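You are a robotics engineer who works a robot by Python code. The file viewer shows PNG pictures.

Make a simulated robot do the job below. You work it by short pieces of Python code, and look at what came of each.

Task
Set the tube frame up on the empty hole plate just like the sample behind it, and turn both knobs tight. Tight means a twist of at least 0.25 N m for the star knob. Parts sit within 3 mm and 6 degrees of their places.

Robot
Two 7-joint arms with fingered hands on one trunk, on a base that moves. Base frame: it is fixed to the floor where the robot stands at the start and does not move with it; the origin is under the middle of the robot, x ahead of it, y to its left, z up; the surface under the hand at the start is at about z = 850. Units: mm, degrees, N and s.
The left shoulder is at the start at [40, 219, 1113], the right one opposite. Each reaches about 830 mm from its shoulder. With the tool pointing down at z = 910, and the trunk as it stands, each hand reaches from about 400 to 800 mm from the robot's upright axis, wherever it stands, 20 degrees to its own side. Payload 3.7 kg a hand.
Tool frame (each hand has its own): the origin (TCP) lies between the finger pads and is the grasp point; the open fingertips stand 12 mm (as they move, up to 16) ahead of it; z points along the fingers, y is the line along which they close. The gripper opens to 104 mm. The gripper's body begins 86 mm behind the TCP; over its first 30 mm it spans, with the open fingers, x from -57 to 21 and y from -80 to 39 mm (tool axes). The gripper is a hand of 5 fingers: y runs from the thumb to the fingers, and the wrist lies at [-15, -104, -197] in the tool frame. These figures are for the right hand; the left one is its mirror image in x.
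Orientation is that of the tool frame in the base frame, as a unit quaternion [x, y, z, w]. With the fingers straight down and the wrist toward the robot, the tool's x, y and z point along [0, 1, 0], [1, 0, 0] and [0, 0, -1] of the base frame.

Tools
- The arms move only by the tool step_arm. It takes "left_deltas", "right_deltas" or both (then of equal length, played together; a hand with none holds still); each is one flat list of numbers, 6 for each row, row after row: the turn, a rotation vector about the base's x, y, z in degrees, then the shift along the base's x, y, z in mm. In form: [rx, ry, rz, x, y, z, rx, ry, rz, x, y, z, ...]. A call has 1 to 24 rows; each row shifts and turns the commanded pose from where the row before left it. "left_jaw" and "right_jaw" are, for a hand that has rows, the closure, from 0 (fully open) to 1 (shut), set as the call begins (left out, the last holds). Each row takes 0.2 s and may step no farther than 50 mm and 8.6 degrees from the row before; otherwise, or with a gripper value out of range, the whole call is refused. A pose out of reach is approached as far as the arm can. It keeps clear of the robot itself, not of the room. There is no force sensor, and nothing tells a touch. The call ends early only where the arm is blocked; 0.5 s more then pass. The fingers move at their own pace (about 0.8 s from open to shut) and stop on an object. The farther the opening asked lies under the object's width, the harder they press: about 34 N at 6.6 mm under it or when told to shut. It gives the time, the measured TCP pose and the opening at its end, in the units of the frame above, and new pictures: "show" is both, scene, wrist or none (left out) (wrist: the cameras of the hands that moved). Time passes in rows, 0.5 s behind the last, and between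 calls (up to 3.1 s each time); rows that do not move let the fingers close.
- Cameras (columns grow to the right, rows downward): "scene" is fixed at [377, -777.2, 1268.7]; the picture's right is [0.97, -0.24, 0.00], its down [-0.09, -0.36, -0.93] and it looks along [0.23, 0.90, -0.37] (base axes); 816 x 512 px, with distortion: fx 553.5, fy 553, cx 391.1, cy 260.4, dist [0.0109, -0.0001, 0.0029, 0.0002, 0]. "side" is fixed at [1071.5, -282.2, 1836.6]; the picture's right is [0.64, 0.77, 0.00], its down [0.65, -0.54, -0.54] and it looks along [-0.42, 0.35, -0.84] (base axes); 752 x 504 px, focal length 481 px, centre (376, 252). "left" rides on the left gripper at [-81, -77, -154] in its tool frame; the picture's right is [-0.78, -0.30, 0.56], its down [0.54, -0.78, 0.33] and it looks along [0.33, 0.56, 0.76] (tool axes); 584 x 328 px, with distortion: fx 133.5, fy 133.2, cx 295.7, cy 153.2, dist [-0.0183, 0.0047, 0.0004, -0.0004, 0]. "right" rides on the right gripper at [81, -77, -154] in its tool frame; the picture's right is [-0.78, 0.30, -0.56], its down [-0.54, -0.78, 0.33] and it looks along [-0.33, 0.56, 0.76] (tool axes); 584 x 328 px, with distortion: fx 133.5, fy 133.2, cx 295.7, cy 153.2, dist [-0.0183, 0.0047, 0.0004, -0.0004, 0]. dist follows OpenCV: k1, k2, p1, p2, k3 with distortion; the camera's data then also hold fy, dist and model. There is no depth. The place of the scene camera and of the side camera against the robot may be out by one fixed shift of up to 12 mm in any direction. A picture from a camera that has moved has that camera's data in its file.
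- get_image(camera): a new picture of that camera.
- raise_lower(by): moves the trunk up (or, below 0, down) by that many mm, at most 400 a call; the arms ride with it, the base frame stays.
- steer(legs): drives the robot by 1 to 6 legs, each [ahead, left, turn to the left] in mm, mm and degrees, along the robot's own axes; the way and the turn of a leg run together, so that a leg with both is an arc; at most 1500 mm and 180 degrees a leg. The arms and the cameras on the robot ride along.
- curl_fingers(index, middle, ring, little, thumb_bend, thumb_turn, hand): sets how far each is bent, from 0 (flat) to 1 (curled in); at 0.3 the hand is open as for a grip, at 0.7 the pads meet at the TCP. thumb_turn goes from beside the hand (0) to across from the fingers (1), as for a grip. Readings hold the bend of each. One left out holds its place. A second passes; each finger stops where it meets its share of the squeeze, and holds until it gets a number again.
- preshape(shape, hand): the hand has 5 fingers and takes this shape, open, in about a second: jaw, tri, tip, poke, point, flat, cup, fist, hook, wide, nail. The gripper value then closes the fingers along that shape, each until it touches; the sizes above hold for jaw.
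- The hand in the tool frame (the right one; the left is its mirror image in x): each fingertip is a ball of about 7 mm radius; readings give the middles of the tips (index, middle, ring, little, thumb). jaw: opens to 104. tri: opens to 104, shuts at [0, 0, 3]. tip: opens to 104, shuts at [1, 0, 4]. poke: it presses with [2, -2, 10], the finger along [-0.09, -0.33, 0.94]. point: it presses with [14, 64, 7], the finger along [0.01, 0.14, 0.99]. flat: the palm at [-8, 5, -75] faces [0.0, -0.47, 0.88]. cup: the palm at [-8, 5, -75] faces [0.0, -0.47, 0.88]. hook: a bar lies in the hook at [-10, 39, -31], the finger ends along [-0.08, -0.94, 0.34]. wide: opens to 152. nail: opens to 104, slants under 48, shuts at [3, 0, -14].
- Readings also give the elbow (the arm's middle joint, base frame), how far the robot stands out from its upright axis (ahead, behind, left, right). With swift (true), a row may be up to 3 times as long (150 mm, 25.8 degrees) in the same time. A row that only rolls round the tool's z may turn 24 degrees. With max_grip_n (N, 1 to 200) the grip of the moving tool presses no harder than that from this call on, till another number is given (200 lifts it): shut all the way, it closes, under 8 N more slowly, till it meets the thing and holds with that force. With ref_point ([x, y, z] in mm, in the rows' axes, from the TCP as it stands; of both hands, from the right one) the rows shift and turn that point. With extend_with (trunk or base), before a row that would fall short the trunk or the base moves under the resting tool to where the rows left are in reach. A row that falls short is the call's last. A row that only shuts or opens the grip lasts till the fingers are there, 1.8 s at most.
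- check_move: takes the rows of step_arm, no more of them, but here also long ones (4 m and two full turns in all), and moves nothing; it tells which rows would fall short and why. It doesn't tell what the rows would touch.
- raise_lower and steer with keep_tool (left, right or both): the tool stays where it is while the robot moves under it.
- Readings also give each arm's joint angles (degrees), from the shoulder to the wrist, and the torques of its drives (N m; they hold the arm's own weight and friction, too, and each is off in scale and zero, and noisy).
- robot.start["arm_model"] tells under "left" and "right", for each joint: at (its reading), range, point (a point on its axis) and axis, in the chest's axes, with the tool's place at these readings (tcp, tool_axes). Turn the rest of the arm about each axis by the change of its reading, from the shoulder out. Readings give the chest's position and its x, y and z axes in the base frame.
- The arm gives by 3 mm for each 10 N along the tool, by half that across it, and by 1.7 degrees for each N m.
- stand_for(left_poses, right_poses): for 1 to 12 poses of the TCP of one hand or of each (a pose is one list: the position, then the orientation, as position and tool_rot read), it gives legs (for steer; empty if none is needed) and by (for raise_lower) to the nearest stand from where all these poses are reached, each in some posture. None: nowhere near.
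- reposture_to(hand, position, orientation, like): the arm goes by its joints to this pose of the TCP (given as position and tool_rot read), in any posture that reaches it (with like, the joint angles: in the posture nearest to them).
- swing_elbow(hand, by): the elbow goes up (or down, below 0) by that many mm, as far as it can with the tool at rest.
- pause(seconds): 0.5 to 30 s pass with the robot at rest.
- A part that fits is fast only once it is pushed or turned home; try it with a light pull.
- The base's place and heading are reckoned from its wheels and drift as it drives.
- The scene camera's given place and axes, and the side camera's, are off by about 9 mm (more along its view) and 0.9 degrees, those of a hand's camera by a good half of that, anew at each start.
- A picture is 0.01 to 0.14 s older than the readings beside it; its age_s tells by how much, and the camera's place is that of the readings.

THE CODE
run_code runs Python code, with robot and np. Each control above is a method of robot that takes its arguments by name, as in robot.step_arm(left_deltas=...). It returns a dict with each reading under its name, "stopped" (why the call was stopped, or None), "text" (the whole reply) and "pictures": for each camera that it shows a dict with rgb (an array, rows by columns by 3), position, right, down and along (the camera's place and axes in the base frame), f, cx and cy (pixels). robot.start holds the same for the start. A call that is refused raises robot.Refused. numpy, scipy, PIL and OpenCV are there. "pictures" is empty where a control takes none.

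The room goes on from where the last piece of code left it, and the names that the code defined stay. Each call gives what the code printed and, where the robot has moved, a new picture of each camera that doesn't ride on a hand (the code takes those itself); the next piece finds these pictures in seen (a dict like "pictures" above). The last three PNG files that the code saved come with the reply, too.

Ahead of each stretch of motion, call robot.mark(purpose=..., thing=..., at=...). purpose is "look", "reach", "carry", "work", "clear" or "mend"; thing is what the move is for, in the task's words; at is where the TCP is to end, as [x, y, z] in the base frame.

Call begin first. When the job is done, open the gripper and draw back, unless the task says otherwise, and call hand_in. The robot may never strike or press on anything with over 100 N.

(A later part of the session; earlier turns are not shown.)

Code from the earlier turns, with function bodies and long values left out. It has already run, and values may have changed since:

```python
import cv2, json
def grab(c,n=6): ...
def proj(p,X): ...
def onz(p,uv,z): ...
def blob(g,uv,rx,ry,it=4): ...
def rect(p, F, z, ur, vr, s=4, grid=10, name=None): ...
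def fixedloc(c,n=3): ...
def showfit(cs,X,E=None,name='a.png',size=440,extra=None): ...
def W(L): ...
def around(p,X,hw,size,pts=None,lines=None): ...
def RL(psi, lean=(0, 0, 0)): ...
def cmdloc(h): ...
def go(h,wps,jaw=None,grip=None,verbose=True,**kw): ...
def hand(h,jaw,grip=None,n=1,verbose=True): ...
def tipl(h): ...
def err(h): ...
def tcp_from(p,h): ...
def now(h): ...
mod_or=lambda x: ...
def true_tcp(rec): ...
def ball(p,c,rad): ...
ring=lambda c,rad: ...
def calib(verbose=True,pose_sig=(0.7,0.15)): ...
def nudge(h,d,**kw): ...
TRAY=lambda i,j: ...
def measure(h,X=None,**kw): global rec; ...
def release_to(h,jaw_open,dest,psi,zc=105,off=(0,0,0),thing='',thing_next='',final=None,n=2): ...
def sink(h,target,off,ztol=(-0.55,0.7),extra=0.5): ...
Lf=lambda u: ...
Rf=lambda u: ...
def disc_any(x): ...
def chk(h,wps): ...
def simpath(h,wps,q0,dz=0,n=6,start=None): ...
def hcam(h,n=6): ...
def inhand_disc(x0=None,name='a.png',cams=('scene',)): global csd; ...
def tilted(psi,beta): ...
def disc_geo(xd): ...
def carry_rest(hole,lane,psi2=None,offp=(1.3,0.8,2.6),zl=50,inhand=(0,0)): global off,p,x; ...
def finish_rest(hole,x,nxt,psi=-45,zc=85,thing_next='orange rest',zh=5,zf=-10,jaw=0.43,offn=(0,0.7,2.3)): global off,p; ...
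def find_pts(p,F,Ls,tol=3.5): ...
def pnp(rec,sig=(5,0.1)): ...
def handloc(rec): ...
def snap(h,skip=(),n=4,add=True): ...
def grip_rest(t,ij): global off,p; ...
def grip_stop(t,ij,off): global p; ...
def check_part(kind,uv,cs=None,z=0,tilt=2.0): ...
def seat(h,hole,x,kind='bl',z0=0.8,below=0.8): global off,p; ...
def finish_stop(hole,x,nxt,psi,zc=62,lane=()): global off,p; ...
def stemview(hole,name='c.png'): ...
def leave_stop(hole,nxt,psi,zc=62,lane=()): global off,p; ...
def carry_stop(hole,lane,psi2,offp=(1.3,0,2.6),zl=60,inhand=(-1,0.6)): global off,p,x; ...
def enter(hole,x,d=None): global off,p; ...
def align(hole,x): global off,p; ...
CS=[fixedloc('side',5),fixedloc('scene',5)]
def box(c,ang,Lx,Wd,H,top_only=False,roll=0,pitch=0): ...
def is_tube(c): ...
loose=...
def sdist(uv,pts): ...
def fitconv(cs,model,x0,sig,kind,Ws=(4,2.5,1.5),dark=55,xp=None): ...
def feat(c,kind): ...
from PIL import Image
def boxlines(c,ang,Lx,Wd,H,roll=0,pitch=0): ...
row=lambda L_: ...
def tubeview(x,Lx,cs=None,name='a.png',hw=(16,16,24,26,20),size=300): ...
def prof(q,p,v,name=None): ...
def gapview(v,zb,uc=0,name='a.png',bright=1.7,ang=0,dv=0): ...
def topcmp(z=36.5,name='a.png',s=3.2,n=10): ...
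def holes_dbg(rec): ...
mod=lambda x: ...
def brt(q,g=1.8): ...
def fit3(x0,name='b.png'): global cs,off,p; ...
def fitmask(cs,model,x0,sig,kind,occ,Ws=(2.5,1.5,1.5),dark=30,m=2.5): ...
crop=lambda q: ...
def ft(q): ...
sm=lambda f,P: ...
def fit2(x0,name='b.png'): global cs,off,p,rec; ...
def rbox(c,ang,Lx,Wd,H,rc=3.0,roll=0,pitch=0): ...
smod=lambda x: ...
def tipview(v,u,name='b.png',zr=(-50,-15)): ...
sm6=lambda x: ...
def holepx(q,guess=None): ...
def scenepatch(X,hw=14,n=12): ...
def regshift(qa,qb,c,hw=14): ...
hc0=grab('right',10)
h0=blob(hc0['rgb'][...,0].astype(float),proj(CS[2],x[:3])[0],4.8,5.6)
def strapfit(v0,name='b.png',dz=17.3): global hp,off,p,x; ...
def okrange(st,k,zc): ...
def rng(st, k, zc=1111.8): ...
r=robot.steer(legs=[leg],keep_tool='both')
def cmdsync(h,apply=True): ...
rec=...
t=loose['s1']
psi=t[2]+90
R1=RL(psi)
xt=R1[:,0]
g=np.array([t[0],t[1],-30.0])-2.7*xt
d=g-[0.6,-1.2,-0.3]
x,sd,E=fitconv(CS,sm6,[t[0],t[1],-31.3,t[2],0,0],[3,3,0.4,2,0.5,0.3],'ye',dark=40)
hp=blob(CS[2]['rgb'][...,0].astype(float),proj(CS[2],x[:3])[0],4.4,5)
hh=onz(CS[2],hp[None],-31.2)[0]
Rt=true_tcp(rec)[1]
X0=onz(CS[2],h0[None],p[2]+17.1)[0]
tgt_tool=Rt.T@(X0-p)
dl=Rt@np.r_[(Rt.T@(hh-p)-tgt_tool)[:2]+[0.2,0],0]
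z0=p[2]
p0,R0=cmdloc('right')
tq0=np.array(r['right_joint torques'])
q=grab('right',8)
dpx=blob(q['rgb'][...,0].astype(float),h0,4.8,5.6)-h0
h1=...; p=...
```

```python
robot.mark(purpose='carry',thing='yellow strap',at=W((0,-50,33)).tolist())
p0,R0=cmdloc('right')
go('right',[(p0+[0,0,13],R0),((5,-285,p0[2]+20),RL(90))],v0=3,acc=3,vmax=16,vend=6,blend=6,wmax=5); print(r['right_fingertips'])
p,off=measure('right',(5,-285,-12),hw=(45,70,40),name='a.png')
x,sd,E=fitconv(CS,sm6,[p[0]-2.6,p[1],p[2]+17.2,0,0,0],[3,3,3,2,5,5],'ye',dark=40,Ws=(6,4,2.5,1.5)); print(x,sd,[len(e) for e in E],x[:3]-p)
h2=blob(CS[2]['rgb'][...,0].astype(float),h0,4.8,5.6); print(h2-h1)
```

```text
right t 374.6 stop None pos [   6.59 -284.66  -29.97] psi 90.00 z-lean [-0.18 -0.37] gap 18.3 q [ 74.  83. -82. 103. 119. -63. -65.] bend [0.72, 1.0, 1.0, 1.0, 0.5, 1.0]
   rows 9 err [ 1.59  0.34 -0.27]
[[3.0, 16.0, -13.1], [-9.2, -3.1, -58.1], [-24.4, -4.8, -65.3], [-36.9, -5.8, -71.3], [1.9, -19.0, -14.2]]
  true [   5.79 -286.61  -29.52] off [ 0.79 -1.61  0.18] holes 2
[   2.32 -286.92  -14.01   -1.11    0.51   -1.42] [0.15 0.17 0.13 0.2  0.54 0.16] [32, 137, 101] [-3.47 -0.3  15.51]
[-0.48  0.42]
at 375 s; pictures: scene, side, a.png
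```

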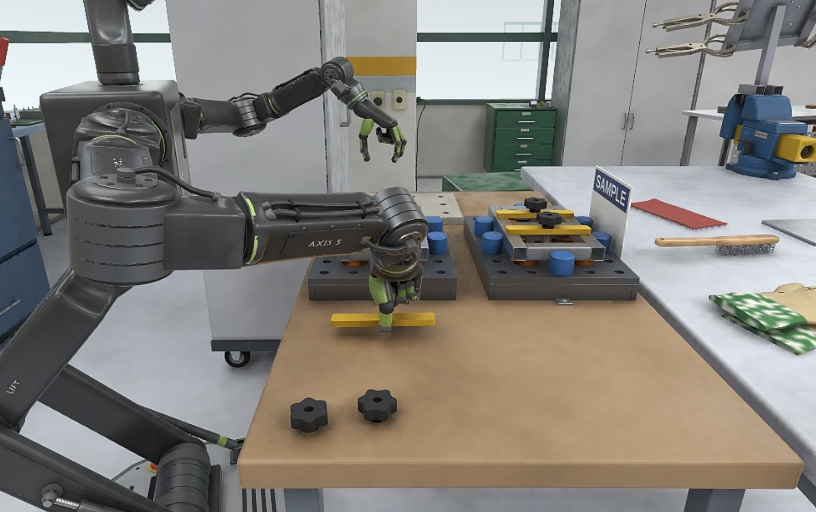

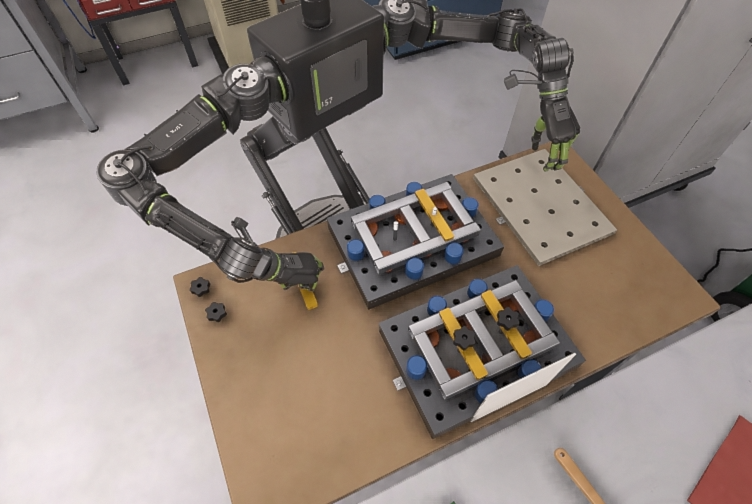

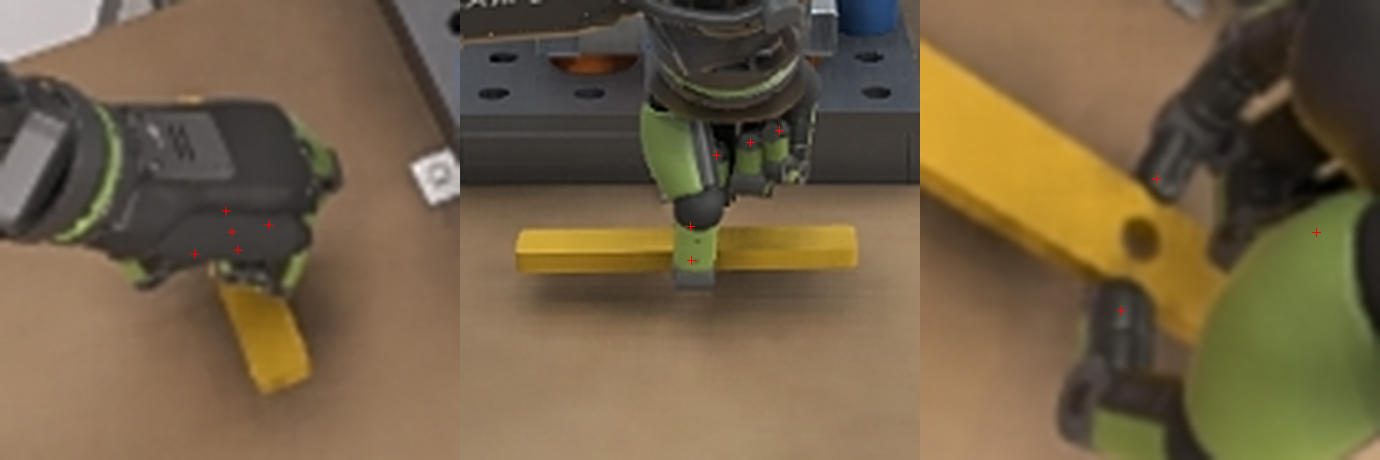

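```python
qn=grab('right',12); bx=(280,150,325,200)
crop=lambda q:cv2.resize(brt(q,1.8)['rgb'][bx[1]:bx[3],bx[0]:bx[2]],None,fx=14,fy=14,interpolation=cv2.INTER_CUBIC)
Image.fromarray(np.hstack([crop(hc0),crop(qn)])).save('a.png')
im=tipview(p[1]-12,p[0]-2,zr=(-38,-3))
```

```text
at 375 s; pictures: a.png, b.png
```

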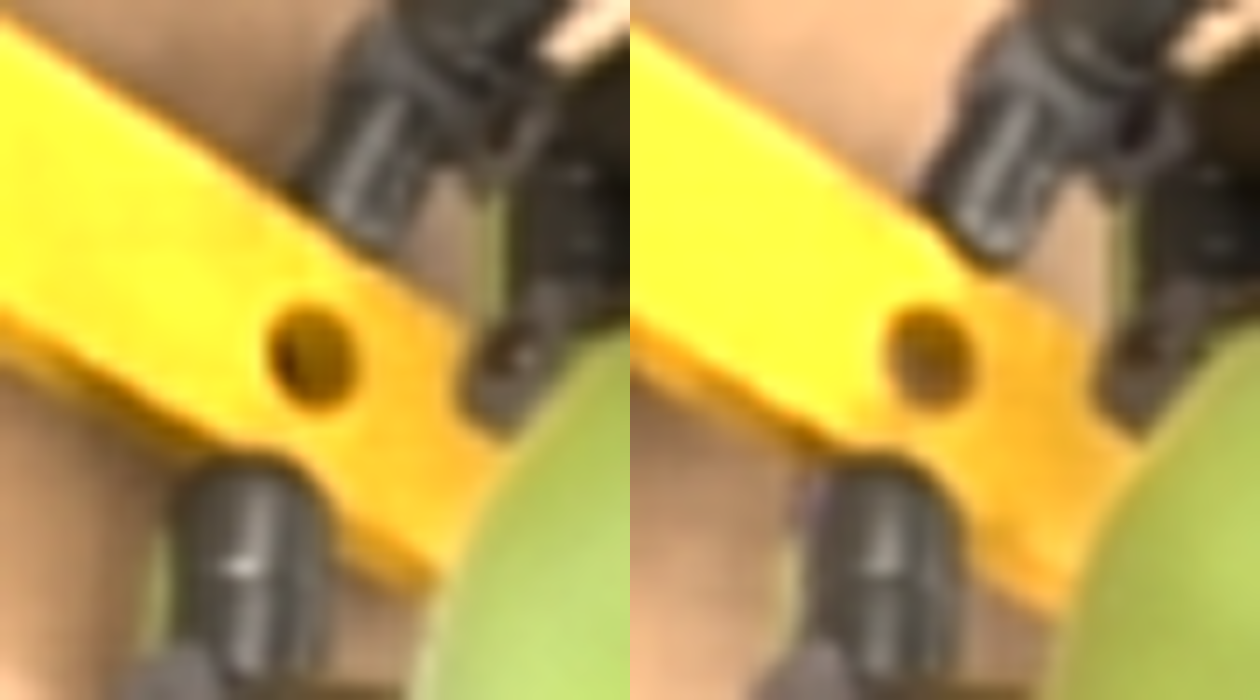

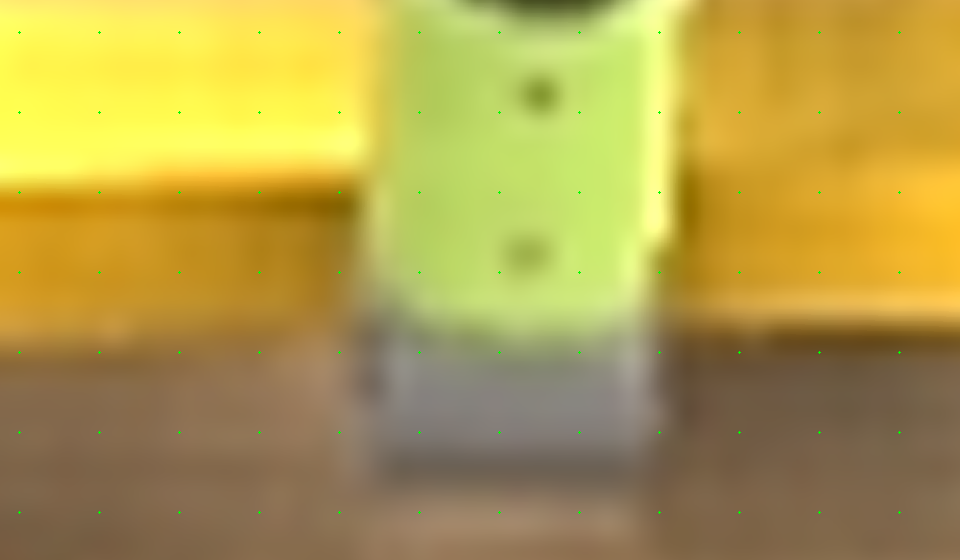

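```python
def hpx(): return blob(grab('right',8)['rgb'][...,0].astype(float),h0,4.8,5.6)
h2=hpx(); p0,R0=cmdloc('right')
nudge('right',(0,4,32),v0=3,acc=5,vend=6,vmax=14); h3=hpx(); print(h3-h2,r['right_fingertips'])
if np.linalg.norm(h3-h2)<0.2:
    nudge('right',(0,14,54),v0=4,acc=5,vend=6,vmax=18); h4=hpx(); print(h4-h2,r['right_fingertips'])
p,off=measure('right',cmdloc('right')[0]+[0,0,15],hw=(45,70,40),name='a.png')
x,sd,E=fitconv(CS,sm6,[p[0]-3.4,p[1],p[2]+16,-1,0,-1.5],[3,3,3,2,5,5],'ye',dark=40,Ws=(6,4,2.5,1.5)); print(x,sd,[len(e) for e in E],x[:3]-p)
```

```text
right t 375.6 stop None pos [   5.38 -281.15    2.33] psi 89.89 z-lean [-0.07 -0.36] gap 18.3 q [ 76.  83. -80. 105. 119. -67. -61.] bend [0.72, 1.0, 1.0, 1.0, 0.5, 1.0]
   rows 4 err [ 0.38 -0.15  0.03]
[ 0.4  -0.24] [[3.0, 16.0, -13.1], [-9.2, -3.1, -58.1], [-24.4, -4.8, -65.3], [-36.9, -5.8, -71.3], [1.9, -19.0, -14.2]]
  true [   5.34 -284.04    2.44] off [ 0.34 -3.04  0.14] holes 2
[   2.03 -283.87   17.39   -1.03    0.73   -1.52] [0.18 0.15 0.12 0.17 0.5  0.14] [35, 134, 107] [-3.3   0.17 14.94]
at 376 s; pictures: scene, side, a.png
```

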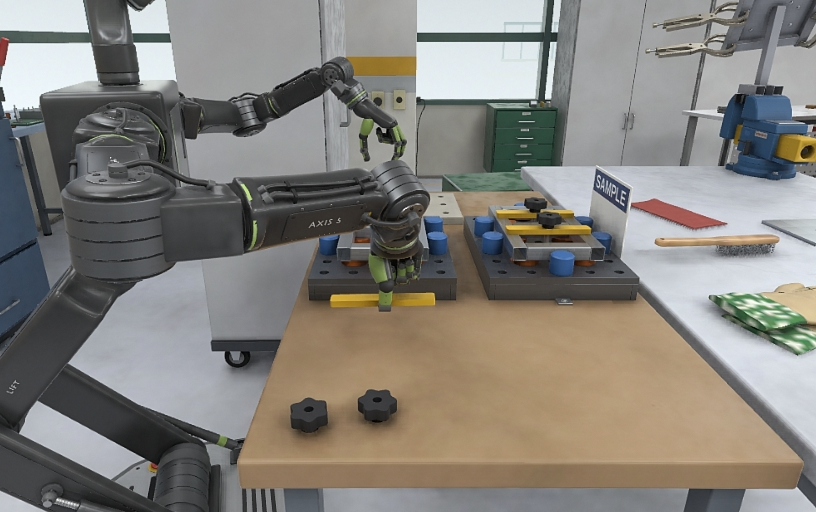

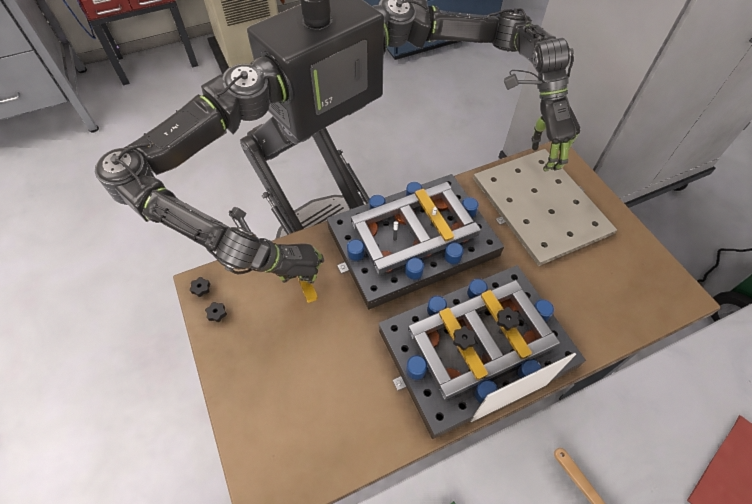

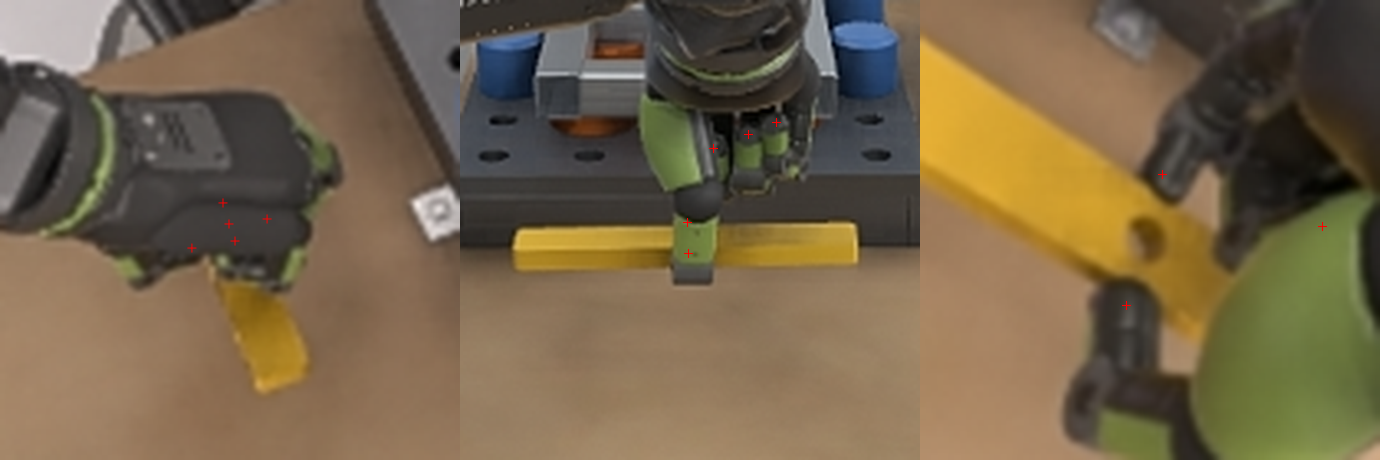

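```python
qm=grab('right',12)
Image.fromarray(np.hstack([crop(qn),crop(qm)])).save('a.png')
def edgeoff(q):
    # offset of the strap's far top edge and near top edge along the image normal, at several stations
    c=q['rgb'].astype(float); Y=(c[...,0]-c[...,2]); n=np.array([0.55,-0.835]); t_=np.array([0.835,0.55]); out=[]
    for s_ in(-40,-25,-12,9):
        v=[]
        for ds in(-2,-1,0,1,2):
            d=np.arange(2,16,0.1); P=h0+t_*(s_+ds)+n*d[:,None]; f=sm(Y,P); hi=f[:15].mean(); lo=f[-20:].mean()
            v.append(2+0.1*np.clip((f-lo)/(hi-lo),0,1).sum())
        out.append(np.mean(v))
    return np.array(out)
print(edgeoff(hc0),edgeoff(qn),edgeoff(qm))
im=tipview(p[1]-12,p[0]-2,zr=(-6,29))
```

```text
[7.72 7.85 8.   6.9 ] [7.15 7.07 6.82 7.2 ] [7.08 7.14 6.94 7.36]
at 376 s; pictures: a.png, b.png
```

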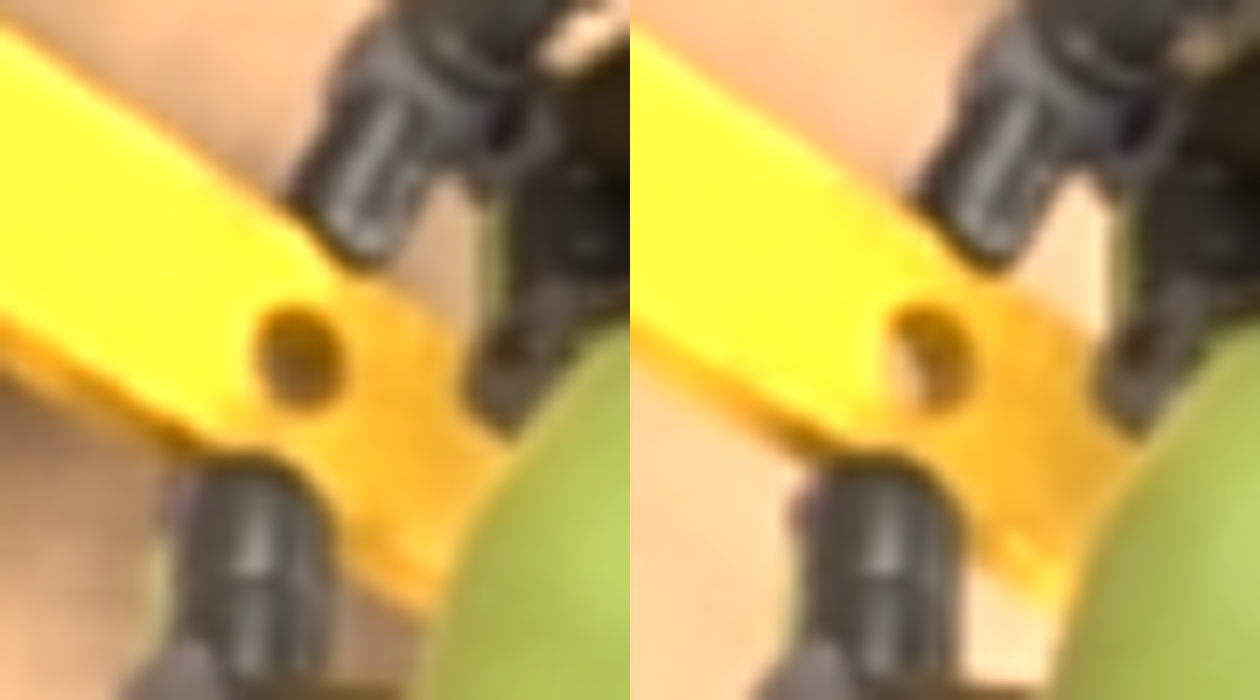

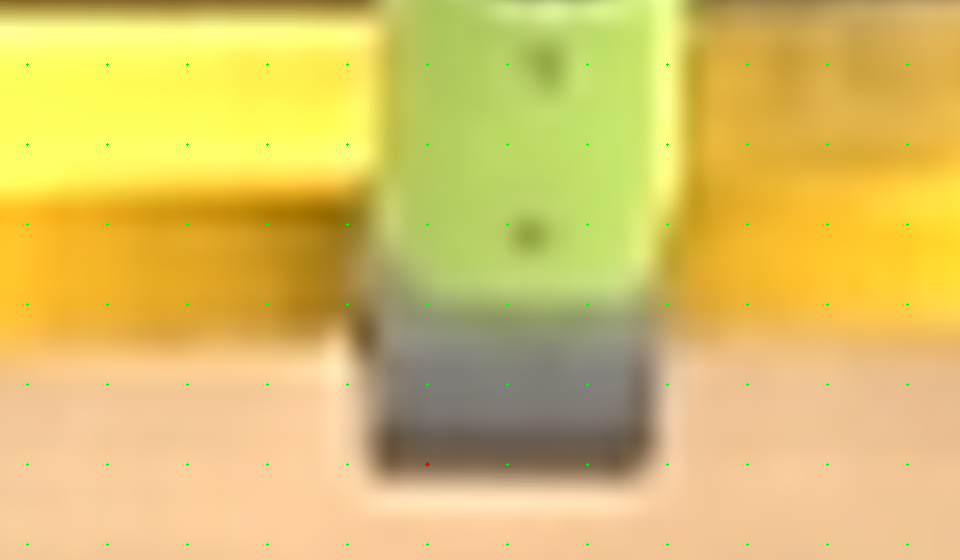

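```python
p0,R0=cmdloc('right'); R1=RL(91.0,(0.3,1.9,0)); d=np.array([2.9,-50.0,62.0])-[0.5,-2.0,0.0]
wps=[((p0[0],p0[1]+14,56),R0),((d[0],-135,71),R1),((d[0],d[1],69),R1),(d,R1)]
go('right',wps,v0=3,acc=4,vmax=22,vend=2,blend=30); print(r['right_fingertips'])
strapfit(-50,dz=15.4); holes_dbg(rec)
```

```text
right t 380.0 stop None pos [  3.13 -49.05  60.13] psi 90.70 z-lean [-1.85 -0.01] gap 18.3 q [ 88.  50. -81. 106. 105. -63. -22.] bend [0.72, 1.0, 1.0, 1.0, 0.5, 1.0]
   rows 17 err [ 0.73 -1.05 -1.87]
[[3.0, 16.0, -13.1], [-9.2, -3.1, -58.1], [-25.0, -4.0, -64.3], [-36.9, -5.8, -71.3], [1.4, -19.1, -13.6]]
  true [  3.6  -50.    60.17] off [ 1.2  -2.   -1.83] holes 7
strap [  0.96 -51.03  76.63   2.05   3.41  -0.48] [0.16 0.18 0.18] [42, 99, 111] in hand [-2.64 -1.04 16.46]
hole px [-0.9   0.27] [[  1.02 -51.17  76.63]]
[(np.int64(-2), np.int64(-3)), (np.int64(-2), np.int64(-2)), (np.int64(-2), np.int64(0)), (np.int64(-2), np.int64(3)), (np.int64(-1), np.int64(-3)), (np.int64(1), np.int64(-3)), (np.int64(2), np.int64(-3))] [[-0.1, -0.01], [-0.17, 0.01], [0.09, -0.01], [0.2, 0.1], [0.13, 0.15], [0.05, -0.02], [-0.06, -0.21]]
at 380 s; pictures: scene, side, b.png
```

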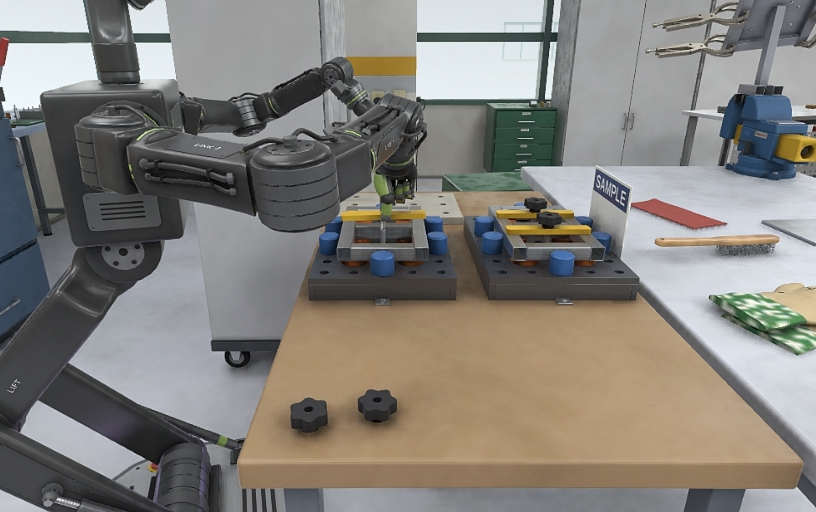

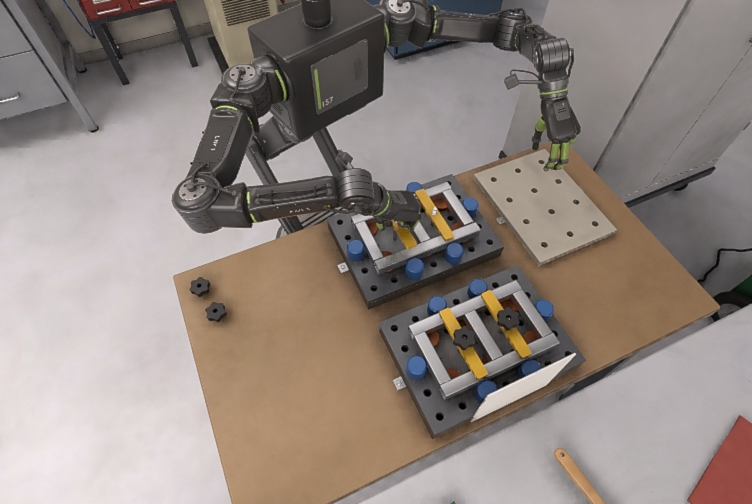

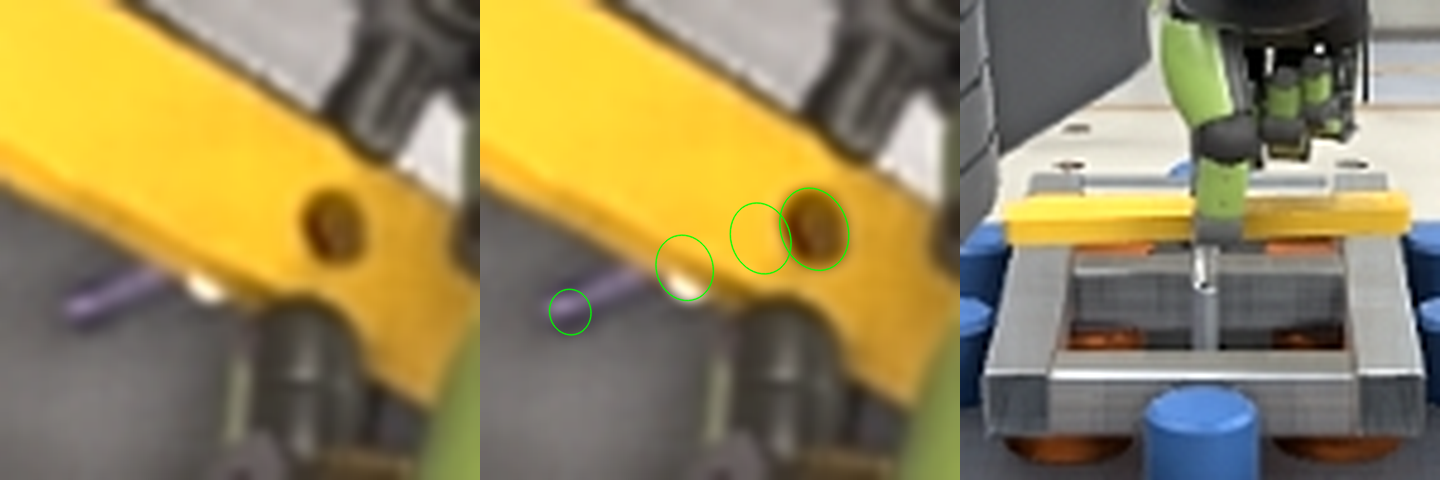

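```python
def strapfit2(v0,dz=15.5,name='c.png'):
    global x
    occ2=[box((0,50,47.5),0,155,26,11)]
    x,sd,E=fitmask(CS,sm6,[p[0]-2.6,p[1],p[2]+dz,0,0,0],[3,3,1.5,2,2,3],'ye',occ2,Ws=(3,2,1.5),dark=40,m=2.0); print('strap',x,sd,[len(e) for e in E],'in hand',x[:3]-p)
    hp=blob(CS[2]['rgb'][...,0].astype(float),h0,4.8,5.6); print(onz(CS[2],hp[None],x[2])); showfit(CS,sm6(x),E,name,size=500)
strapfit2(-50)
```

```text
strap [  0.95 -51.2   77.46   2.15   1.07  -0.3 ] [0.15 0.33 0.51 0.23 2.37 0.45] [42, 21, 109] in hand [-2.65 -1.21 17.28]
[[  0.58 -51.61  77.46]]
at 380 s; pictures: c.png
```

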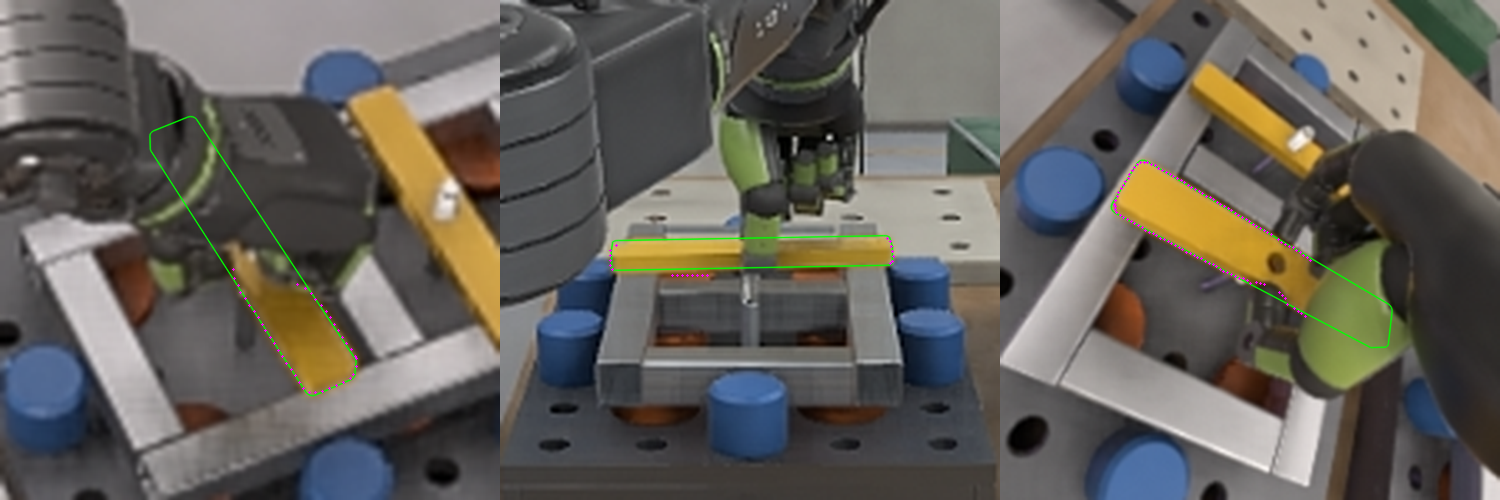

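```python
p0,R0=cmdloc('right'); R1=RL(89.2,(0.0,2.2,0))
go('right',[(p0+[-0.95,1.0,-1.6],R1)],vend=1.5,acc=1.5)
strapfit(-50,dz=16.3); strapfit2(-50,16.3,name=None)
```

```text
right t 381.0 stop None pos [  2.1  -46.22  61.13] psi 88.97 z-lean [-1.95 -0.11] gap 18.3 q [ 88.  50. -81. 106. 104. -63. -20.] bend [0.72, 1.0, 1.0, 1.0, 0.5, 1.0]
   rows 3 err [0.65 0.78 0.73]
  true [  2.98 -48.22  59.59] off [ 1.53 -1.22 -0.81] holes 7
strap [  0.42 -49.43  75.93  -0.07   4.67  -0.79] [0.16 0.17 0.16] [41, 103, 111] in hand [-2.56 -1.21 16.35]
hole px [-0.87  0.18] [[  0.53 -49.1   75.93]]
strap [  0.41 -49.56  76.06  -0.08   5.46  -0.8 ] [0.13 0.69 0.52 0.26 4.97 0.51] [42, 22, 111] in hand [-2.57 -1.35 16.47]
[[  0.47 -49.16  76.06]]
at 381 s; pictures: scene, side, b.png
```

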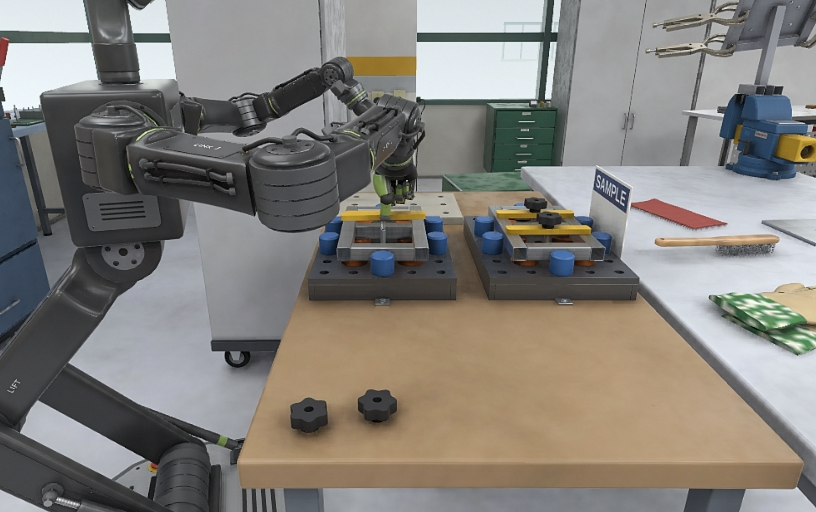

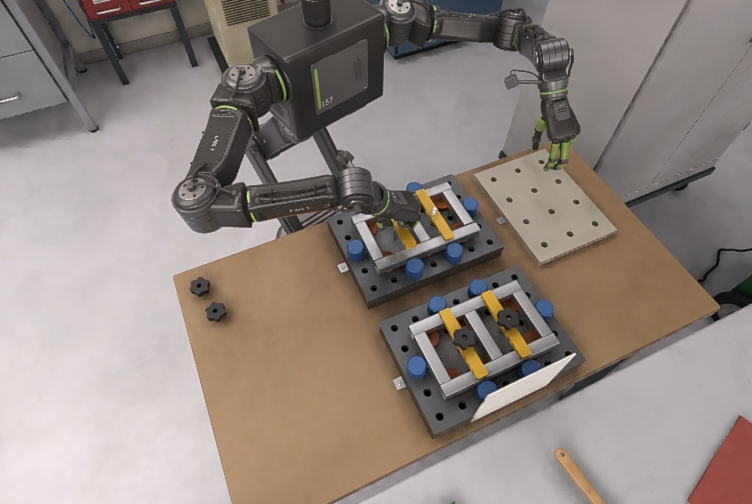

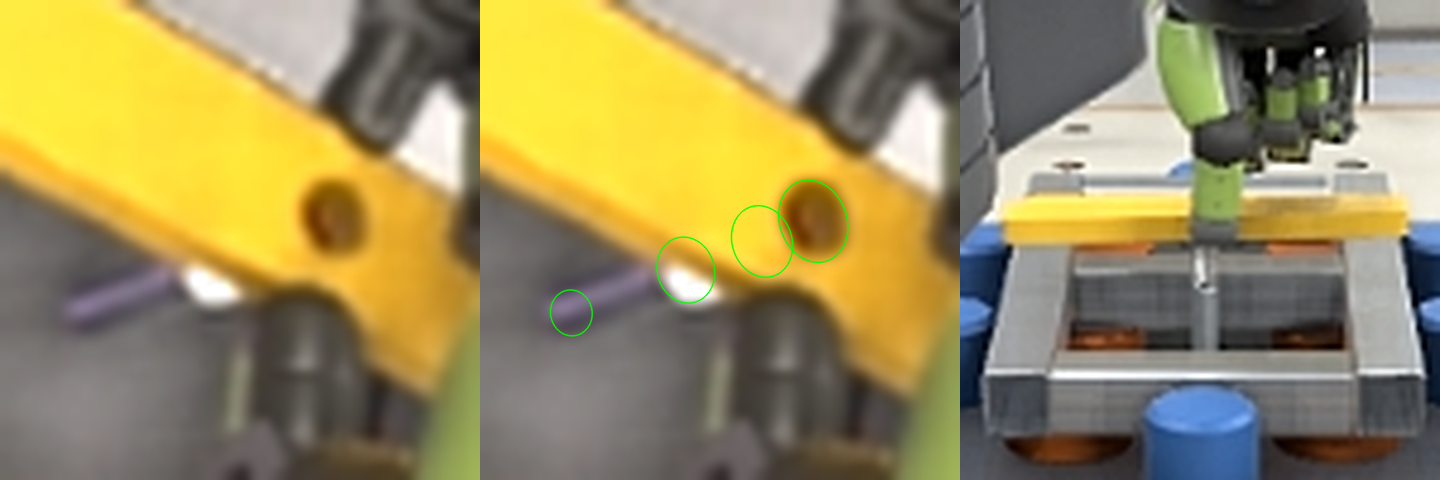

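```python
z0=p[2]; p0,R0=cmdloc('right')
go('right',[(p0+[-0.55,-0.8,-0.9],R0),(p0+[-0.55,-0.8,-7.0],R0)],v0=1.2,vend=1.8,acc=1.0,vmax=2,blend=0.3)
strapfit(-50,dz=16.3); print('sank',z0-p[2])
```

```text
right t 382.1 stop None pos [  1.52 -47.61  53.43] psi 88.97 z-lean [-1.95 -0.11] gap 18.3 q [ 87.  50. -81. 107. 104. -62. -20.] bend [0.72, 1.0, 1.0, 1.0, 0.5, 1.0]
   rows 4 err [0.62 0.19 0.03]
  true [  1.77 -49.1   52.48] off [ 0.87 -1.3  -0.92] holes 7
strap [ -0.59 -54.29  72.23   0.74  35.91  -0.18] [0.18 0.19 0.22] [40, 103, 109] in hand [-2.36 -5.2  19.75]
hole px [-0.8  0.2] [[ -2.44 -51.72  72.23]]
sank 7.109309036960951
at 382 s; pictures: scene, side, b.png
```

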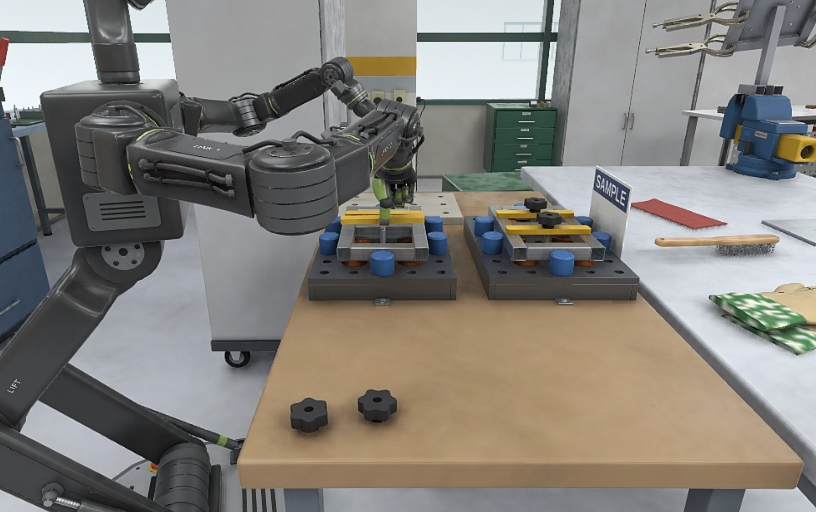

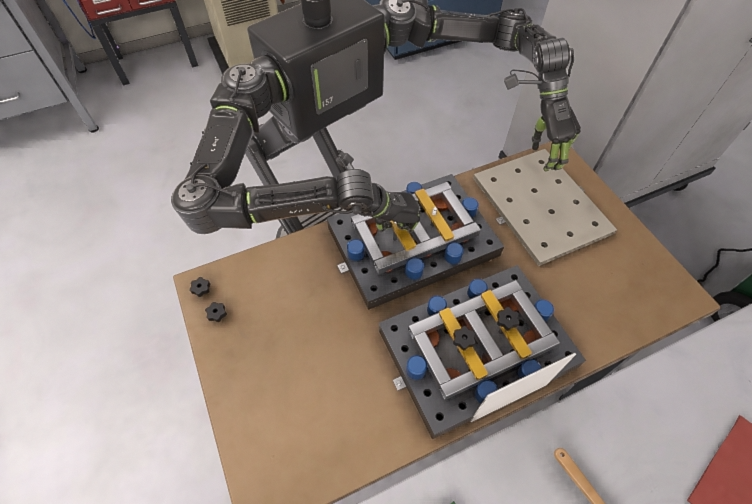

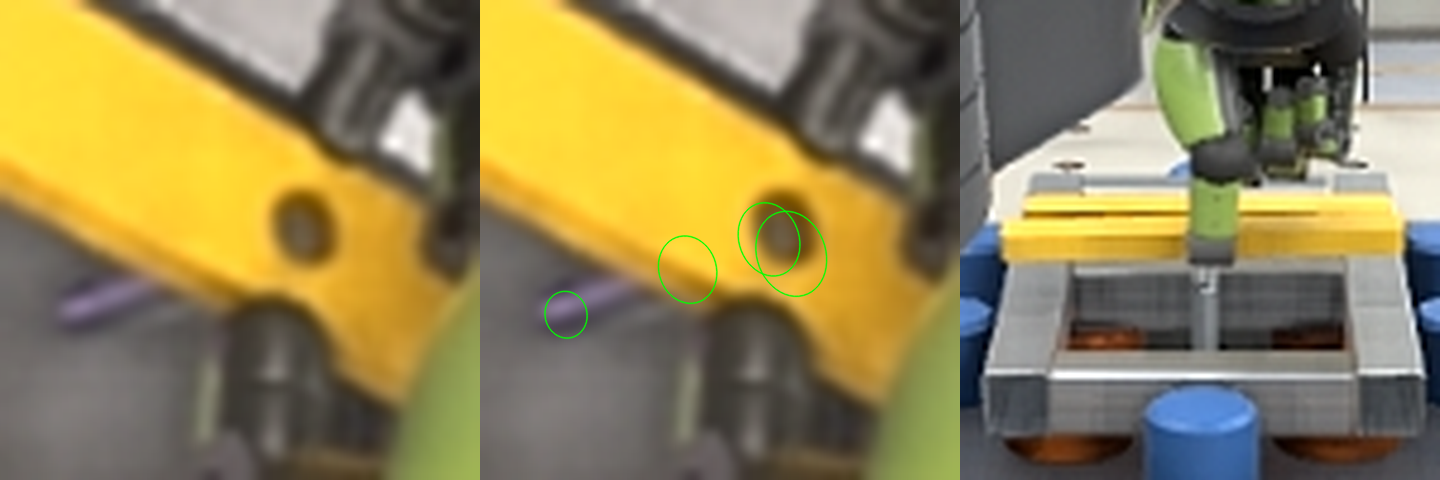

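```python
z0=p[2]; p0,R0=cmdloc('right')
go('right',[(p0+[0.5,-0.1,-19.6],R0)],v0=3,vend=2,acc=2,vmax=6)
p,off=measure('right',(0,-50,45),hw=(45,60,50),name='a.png'); print('sank',z0-p[2],r['right_fingertips'])
x,sd,E=fitconv([CS[0],CS[2]],sm6,[p[0]-2.6,p[1]-1,p[2]+16.3,0,0,0],[1,1,1.5,2,1,2],'ye',dark=40); print(x,sd)
```

```text
right t 383.4 stop None pos [  3.01 -48.57  32.73] psi 88.97 z-lean [-1.95 -0.11] gap 18.3 q [ 84.  51. -82. 107. 102. -60. -21.] bend [0.72, 1.0, 1.0, 1.0, 0.5, 1.0]
   rows 5 err [ 1.61 -0.67 -1.07]
  true [  1.84 -49.95  32.82] off [ 0.44 -2.05 -0.98] holes 7
sank 19.66401803847657 [[3.0, 16.0, -13.1], [-9.2, -3.1, -58.1], [-25.0, -4.0, -64.3], [-36.9, -5.8, -71.3], [1.4, -19.1, -13.6]]
[ -0.56 -50.98  50.2    0.03   0.03  -0.83] [0.2  0.38 0.84 0.4  0.99 0.79]
at 383 s; pictures: scene, side, a.png
```

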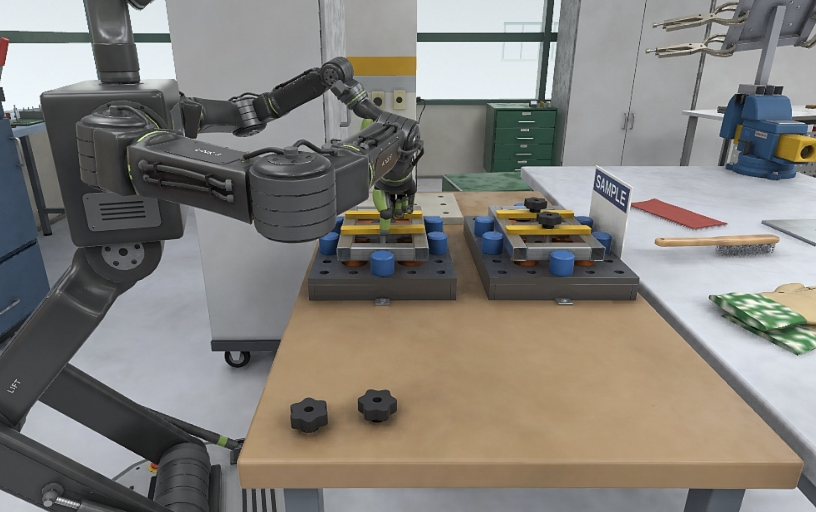

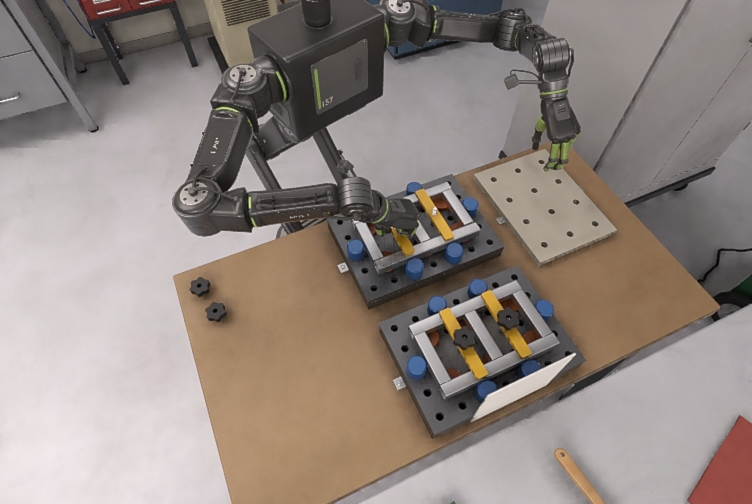

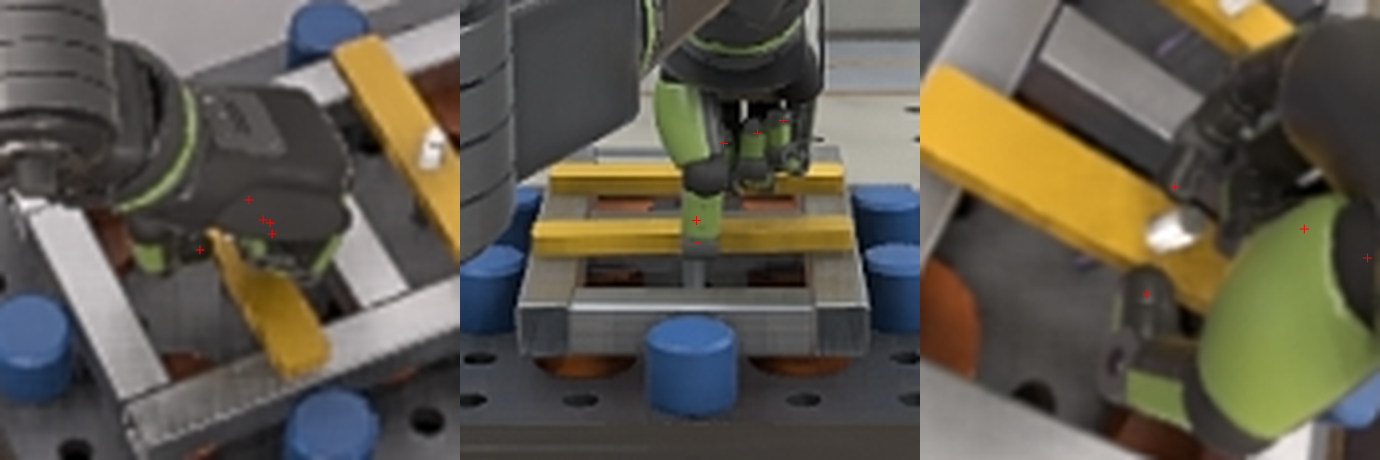

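```python
p0,R0=cmdloc('right'); robot.mark(purpose='clear',thing='yellow strap',at=W(p0+[0,0,45]).tolist())
hand('right',1-35/104)
sd_=fixedloc('side',12); sc_=fixedloc('scene',12); Z=np.zeros(4)
ims=[]
for k in[(-78.6,-504),(-1.7,-486.7)]:
    ims.append(np.vstack([rect(brt(c,1.8),Z,-17.3,(k[0]-36,k[0]+36),(k[1]-36,k[1]+36),s=8,grid=10) for c in(sd_,sc_)]))
Image.fromarray(np.hstack(ims)).save('a.png')
Image.fromarray(np.hstack([around(brt(sc_,2.2),(k[0],k[1],-28),28,600) for k in[(-78.6,-504),(-1.7,-486.7)]])).save('b.png')
```

```text
right t 384.7 stop None pos [  2.89 -48.5   32.83] psi 88.97 z-lean [-1.95 -0.11] gap 35.8 q [ 84.  51. -82. 107. 102. -60. -21.] bend [0.67, 0.93, 0.96, 0.97, 0.47, 1.0]
   rows 1 err [ 1.49 -0.6  -0.97]
at 385 s; pictures: scene, side, a.png, b.png
```

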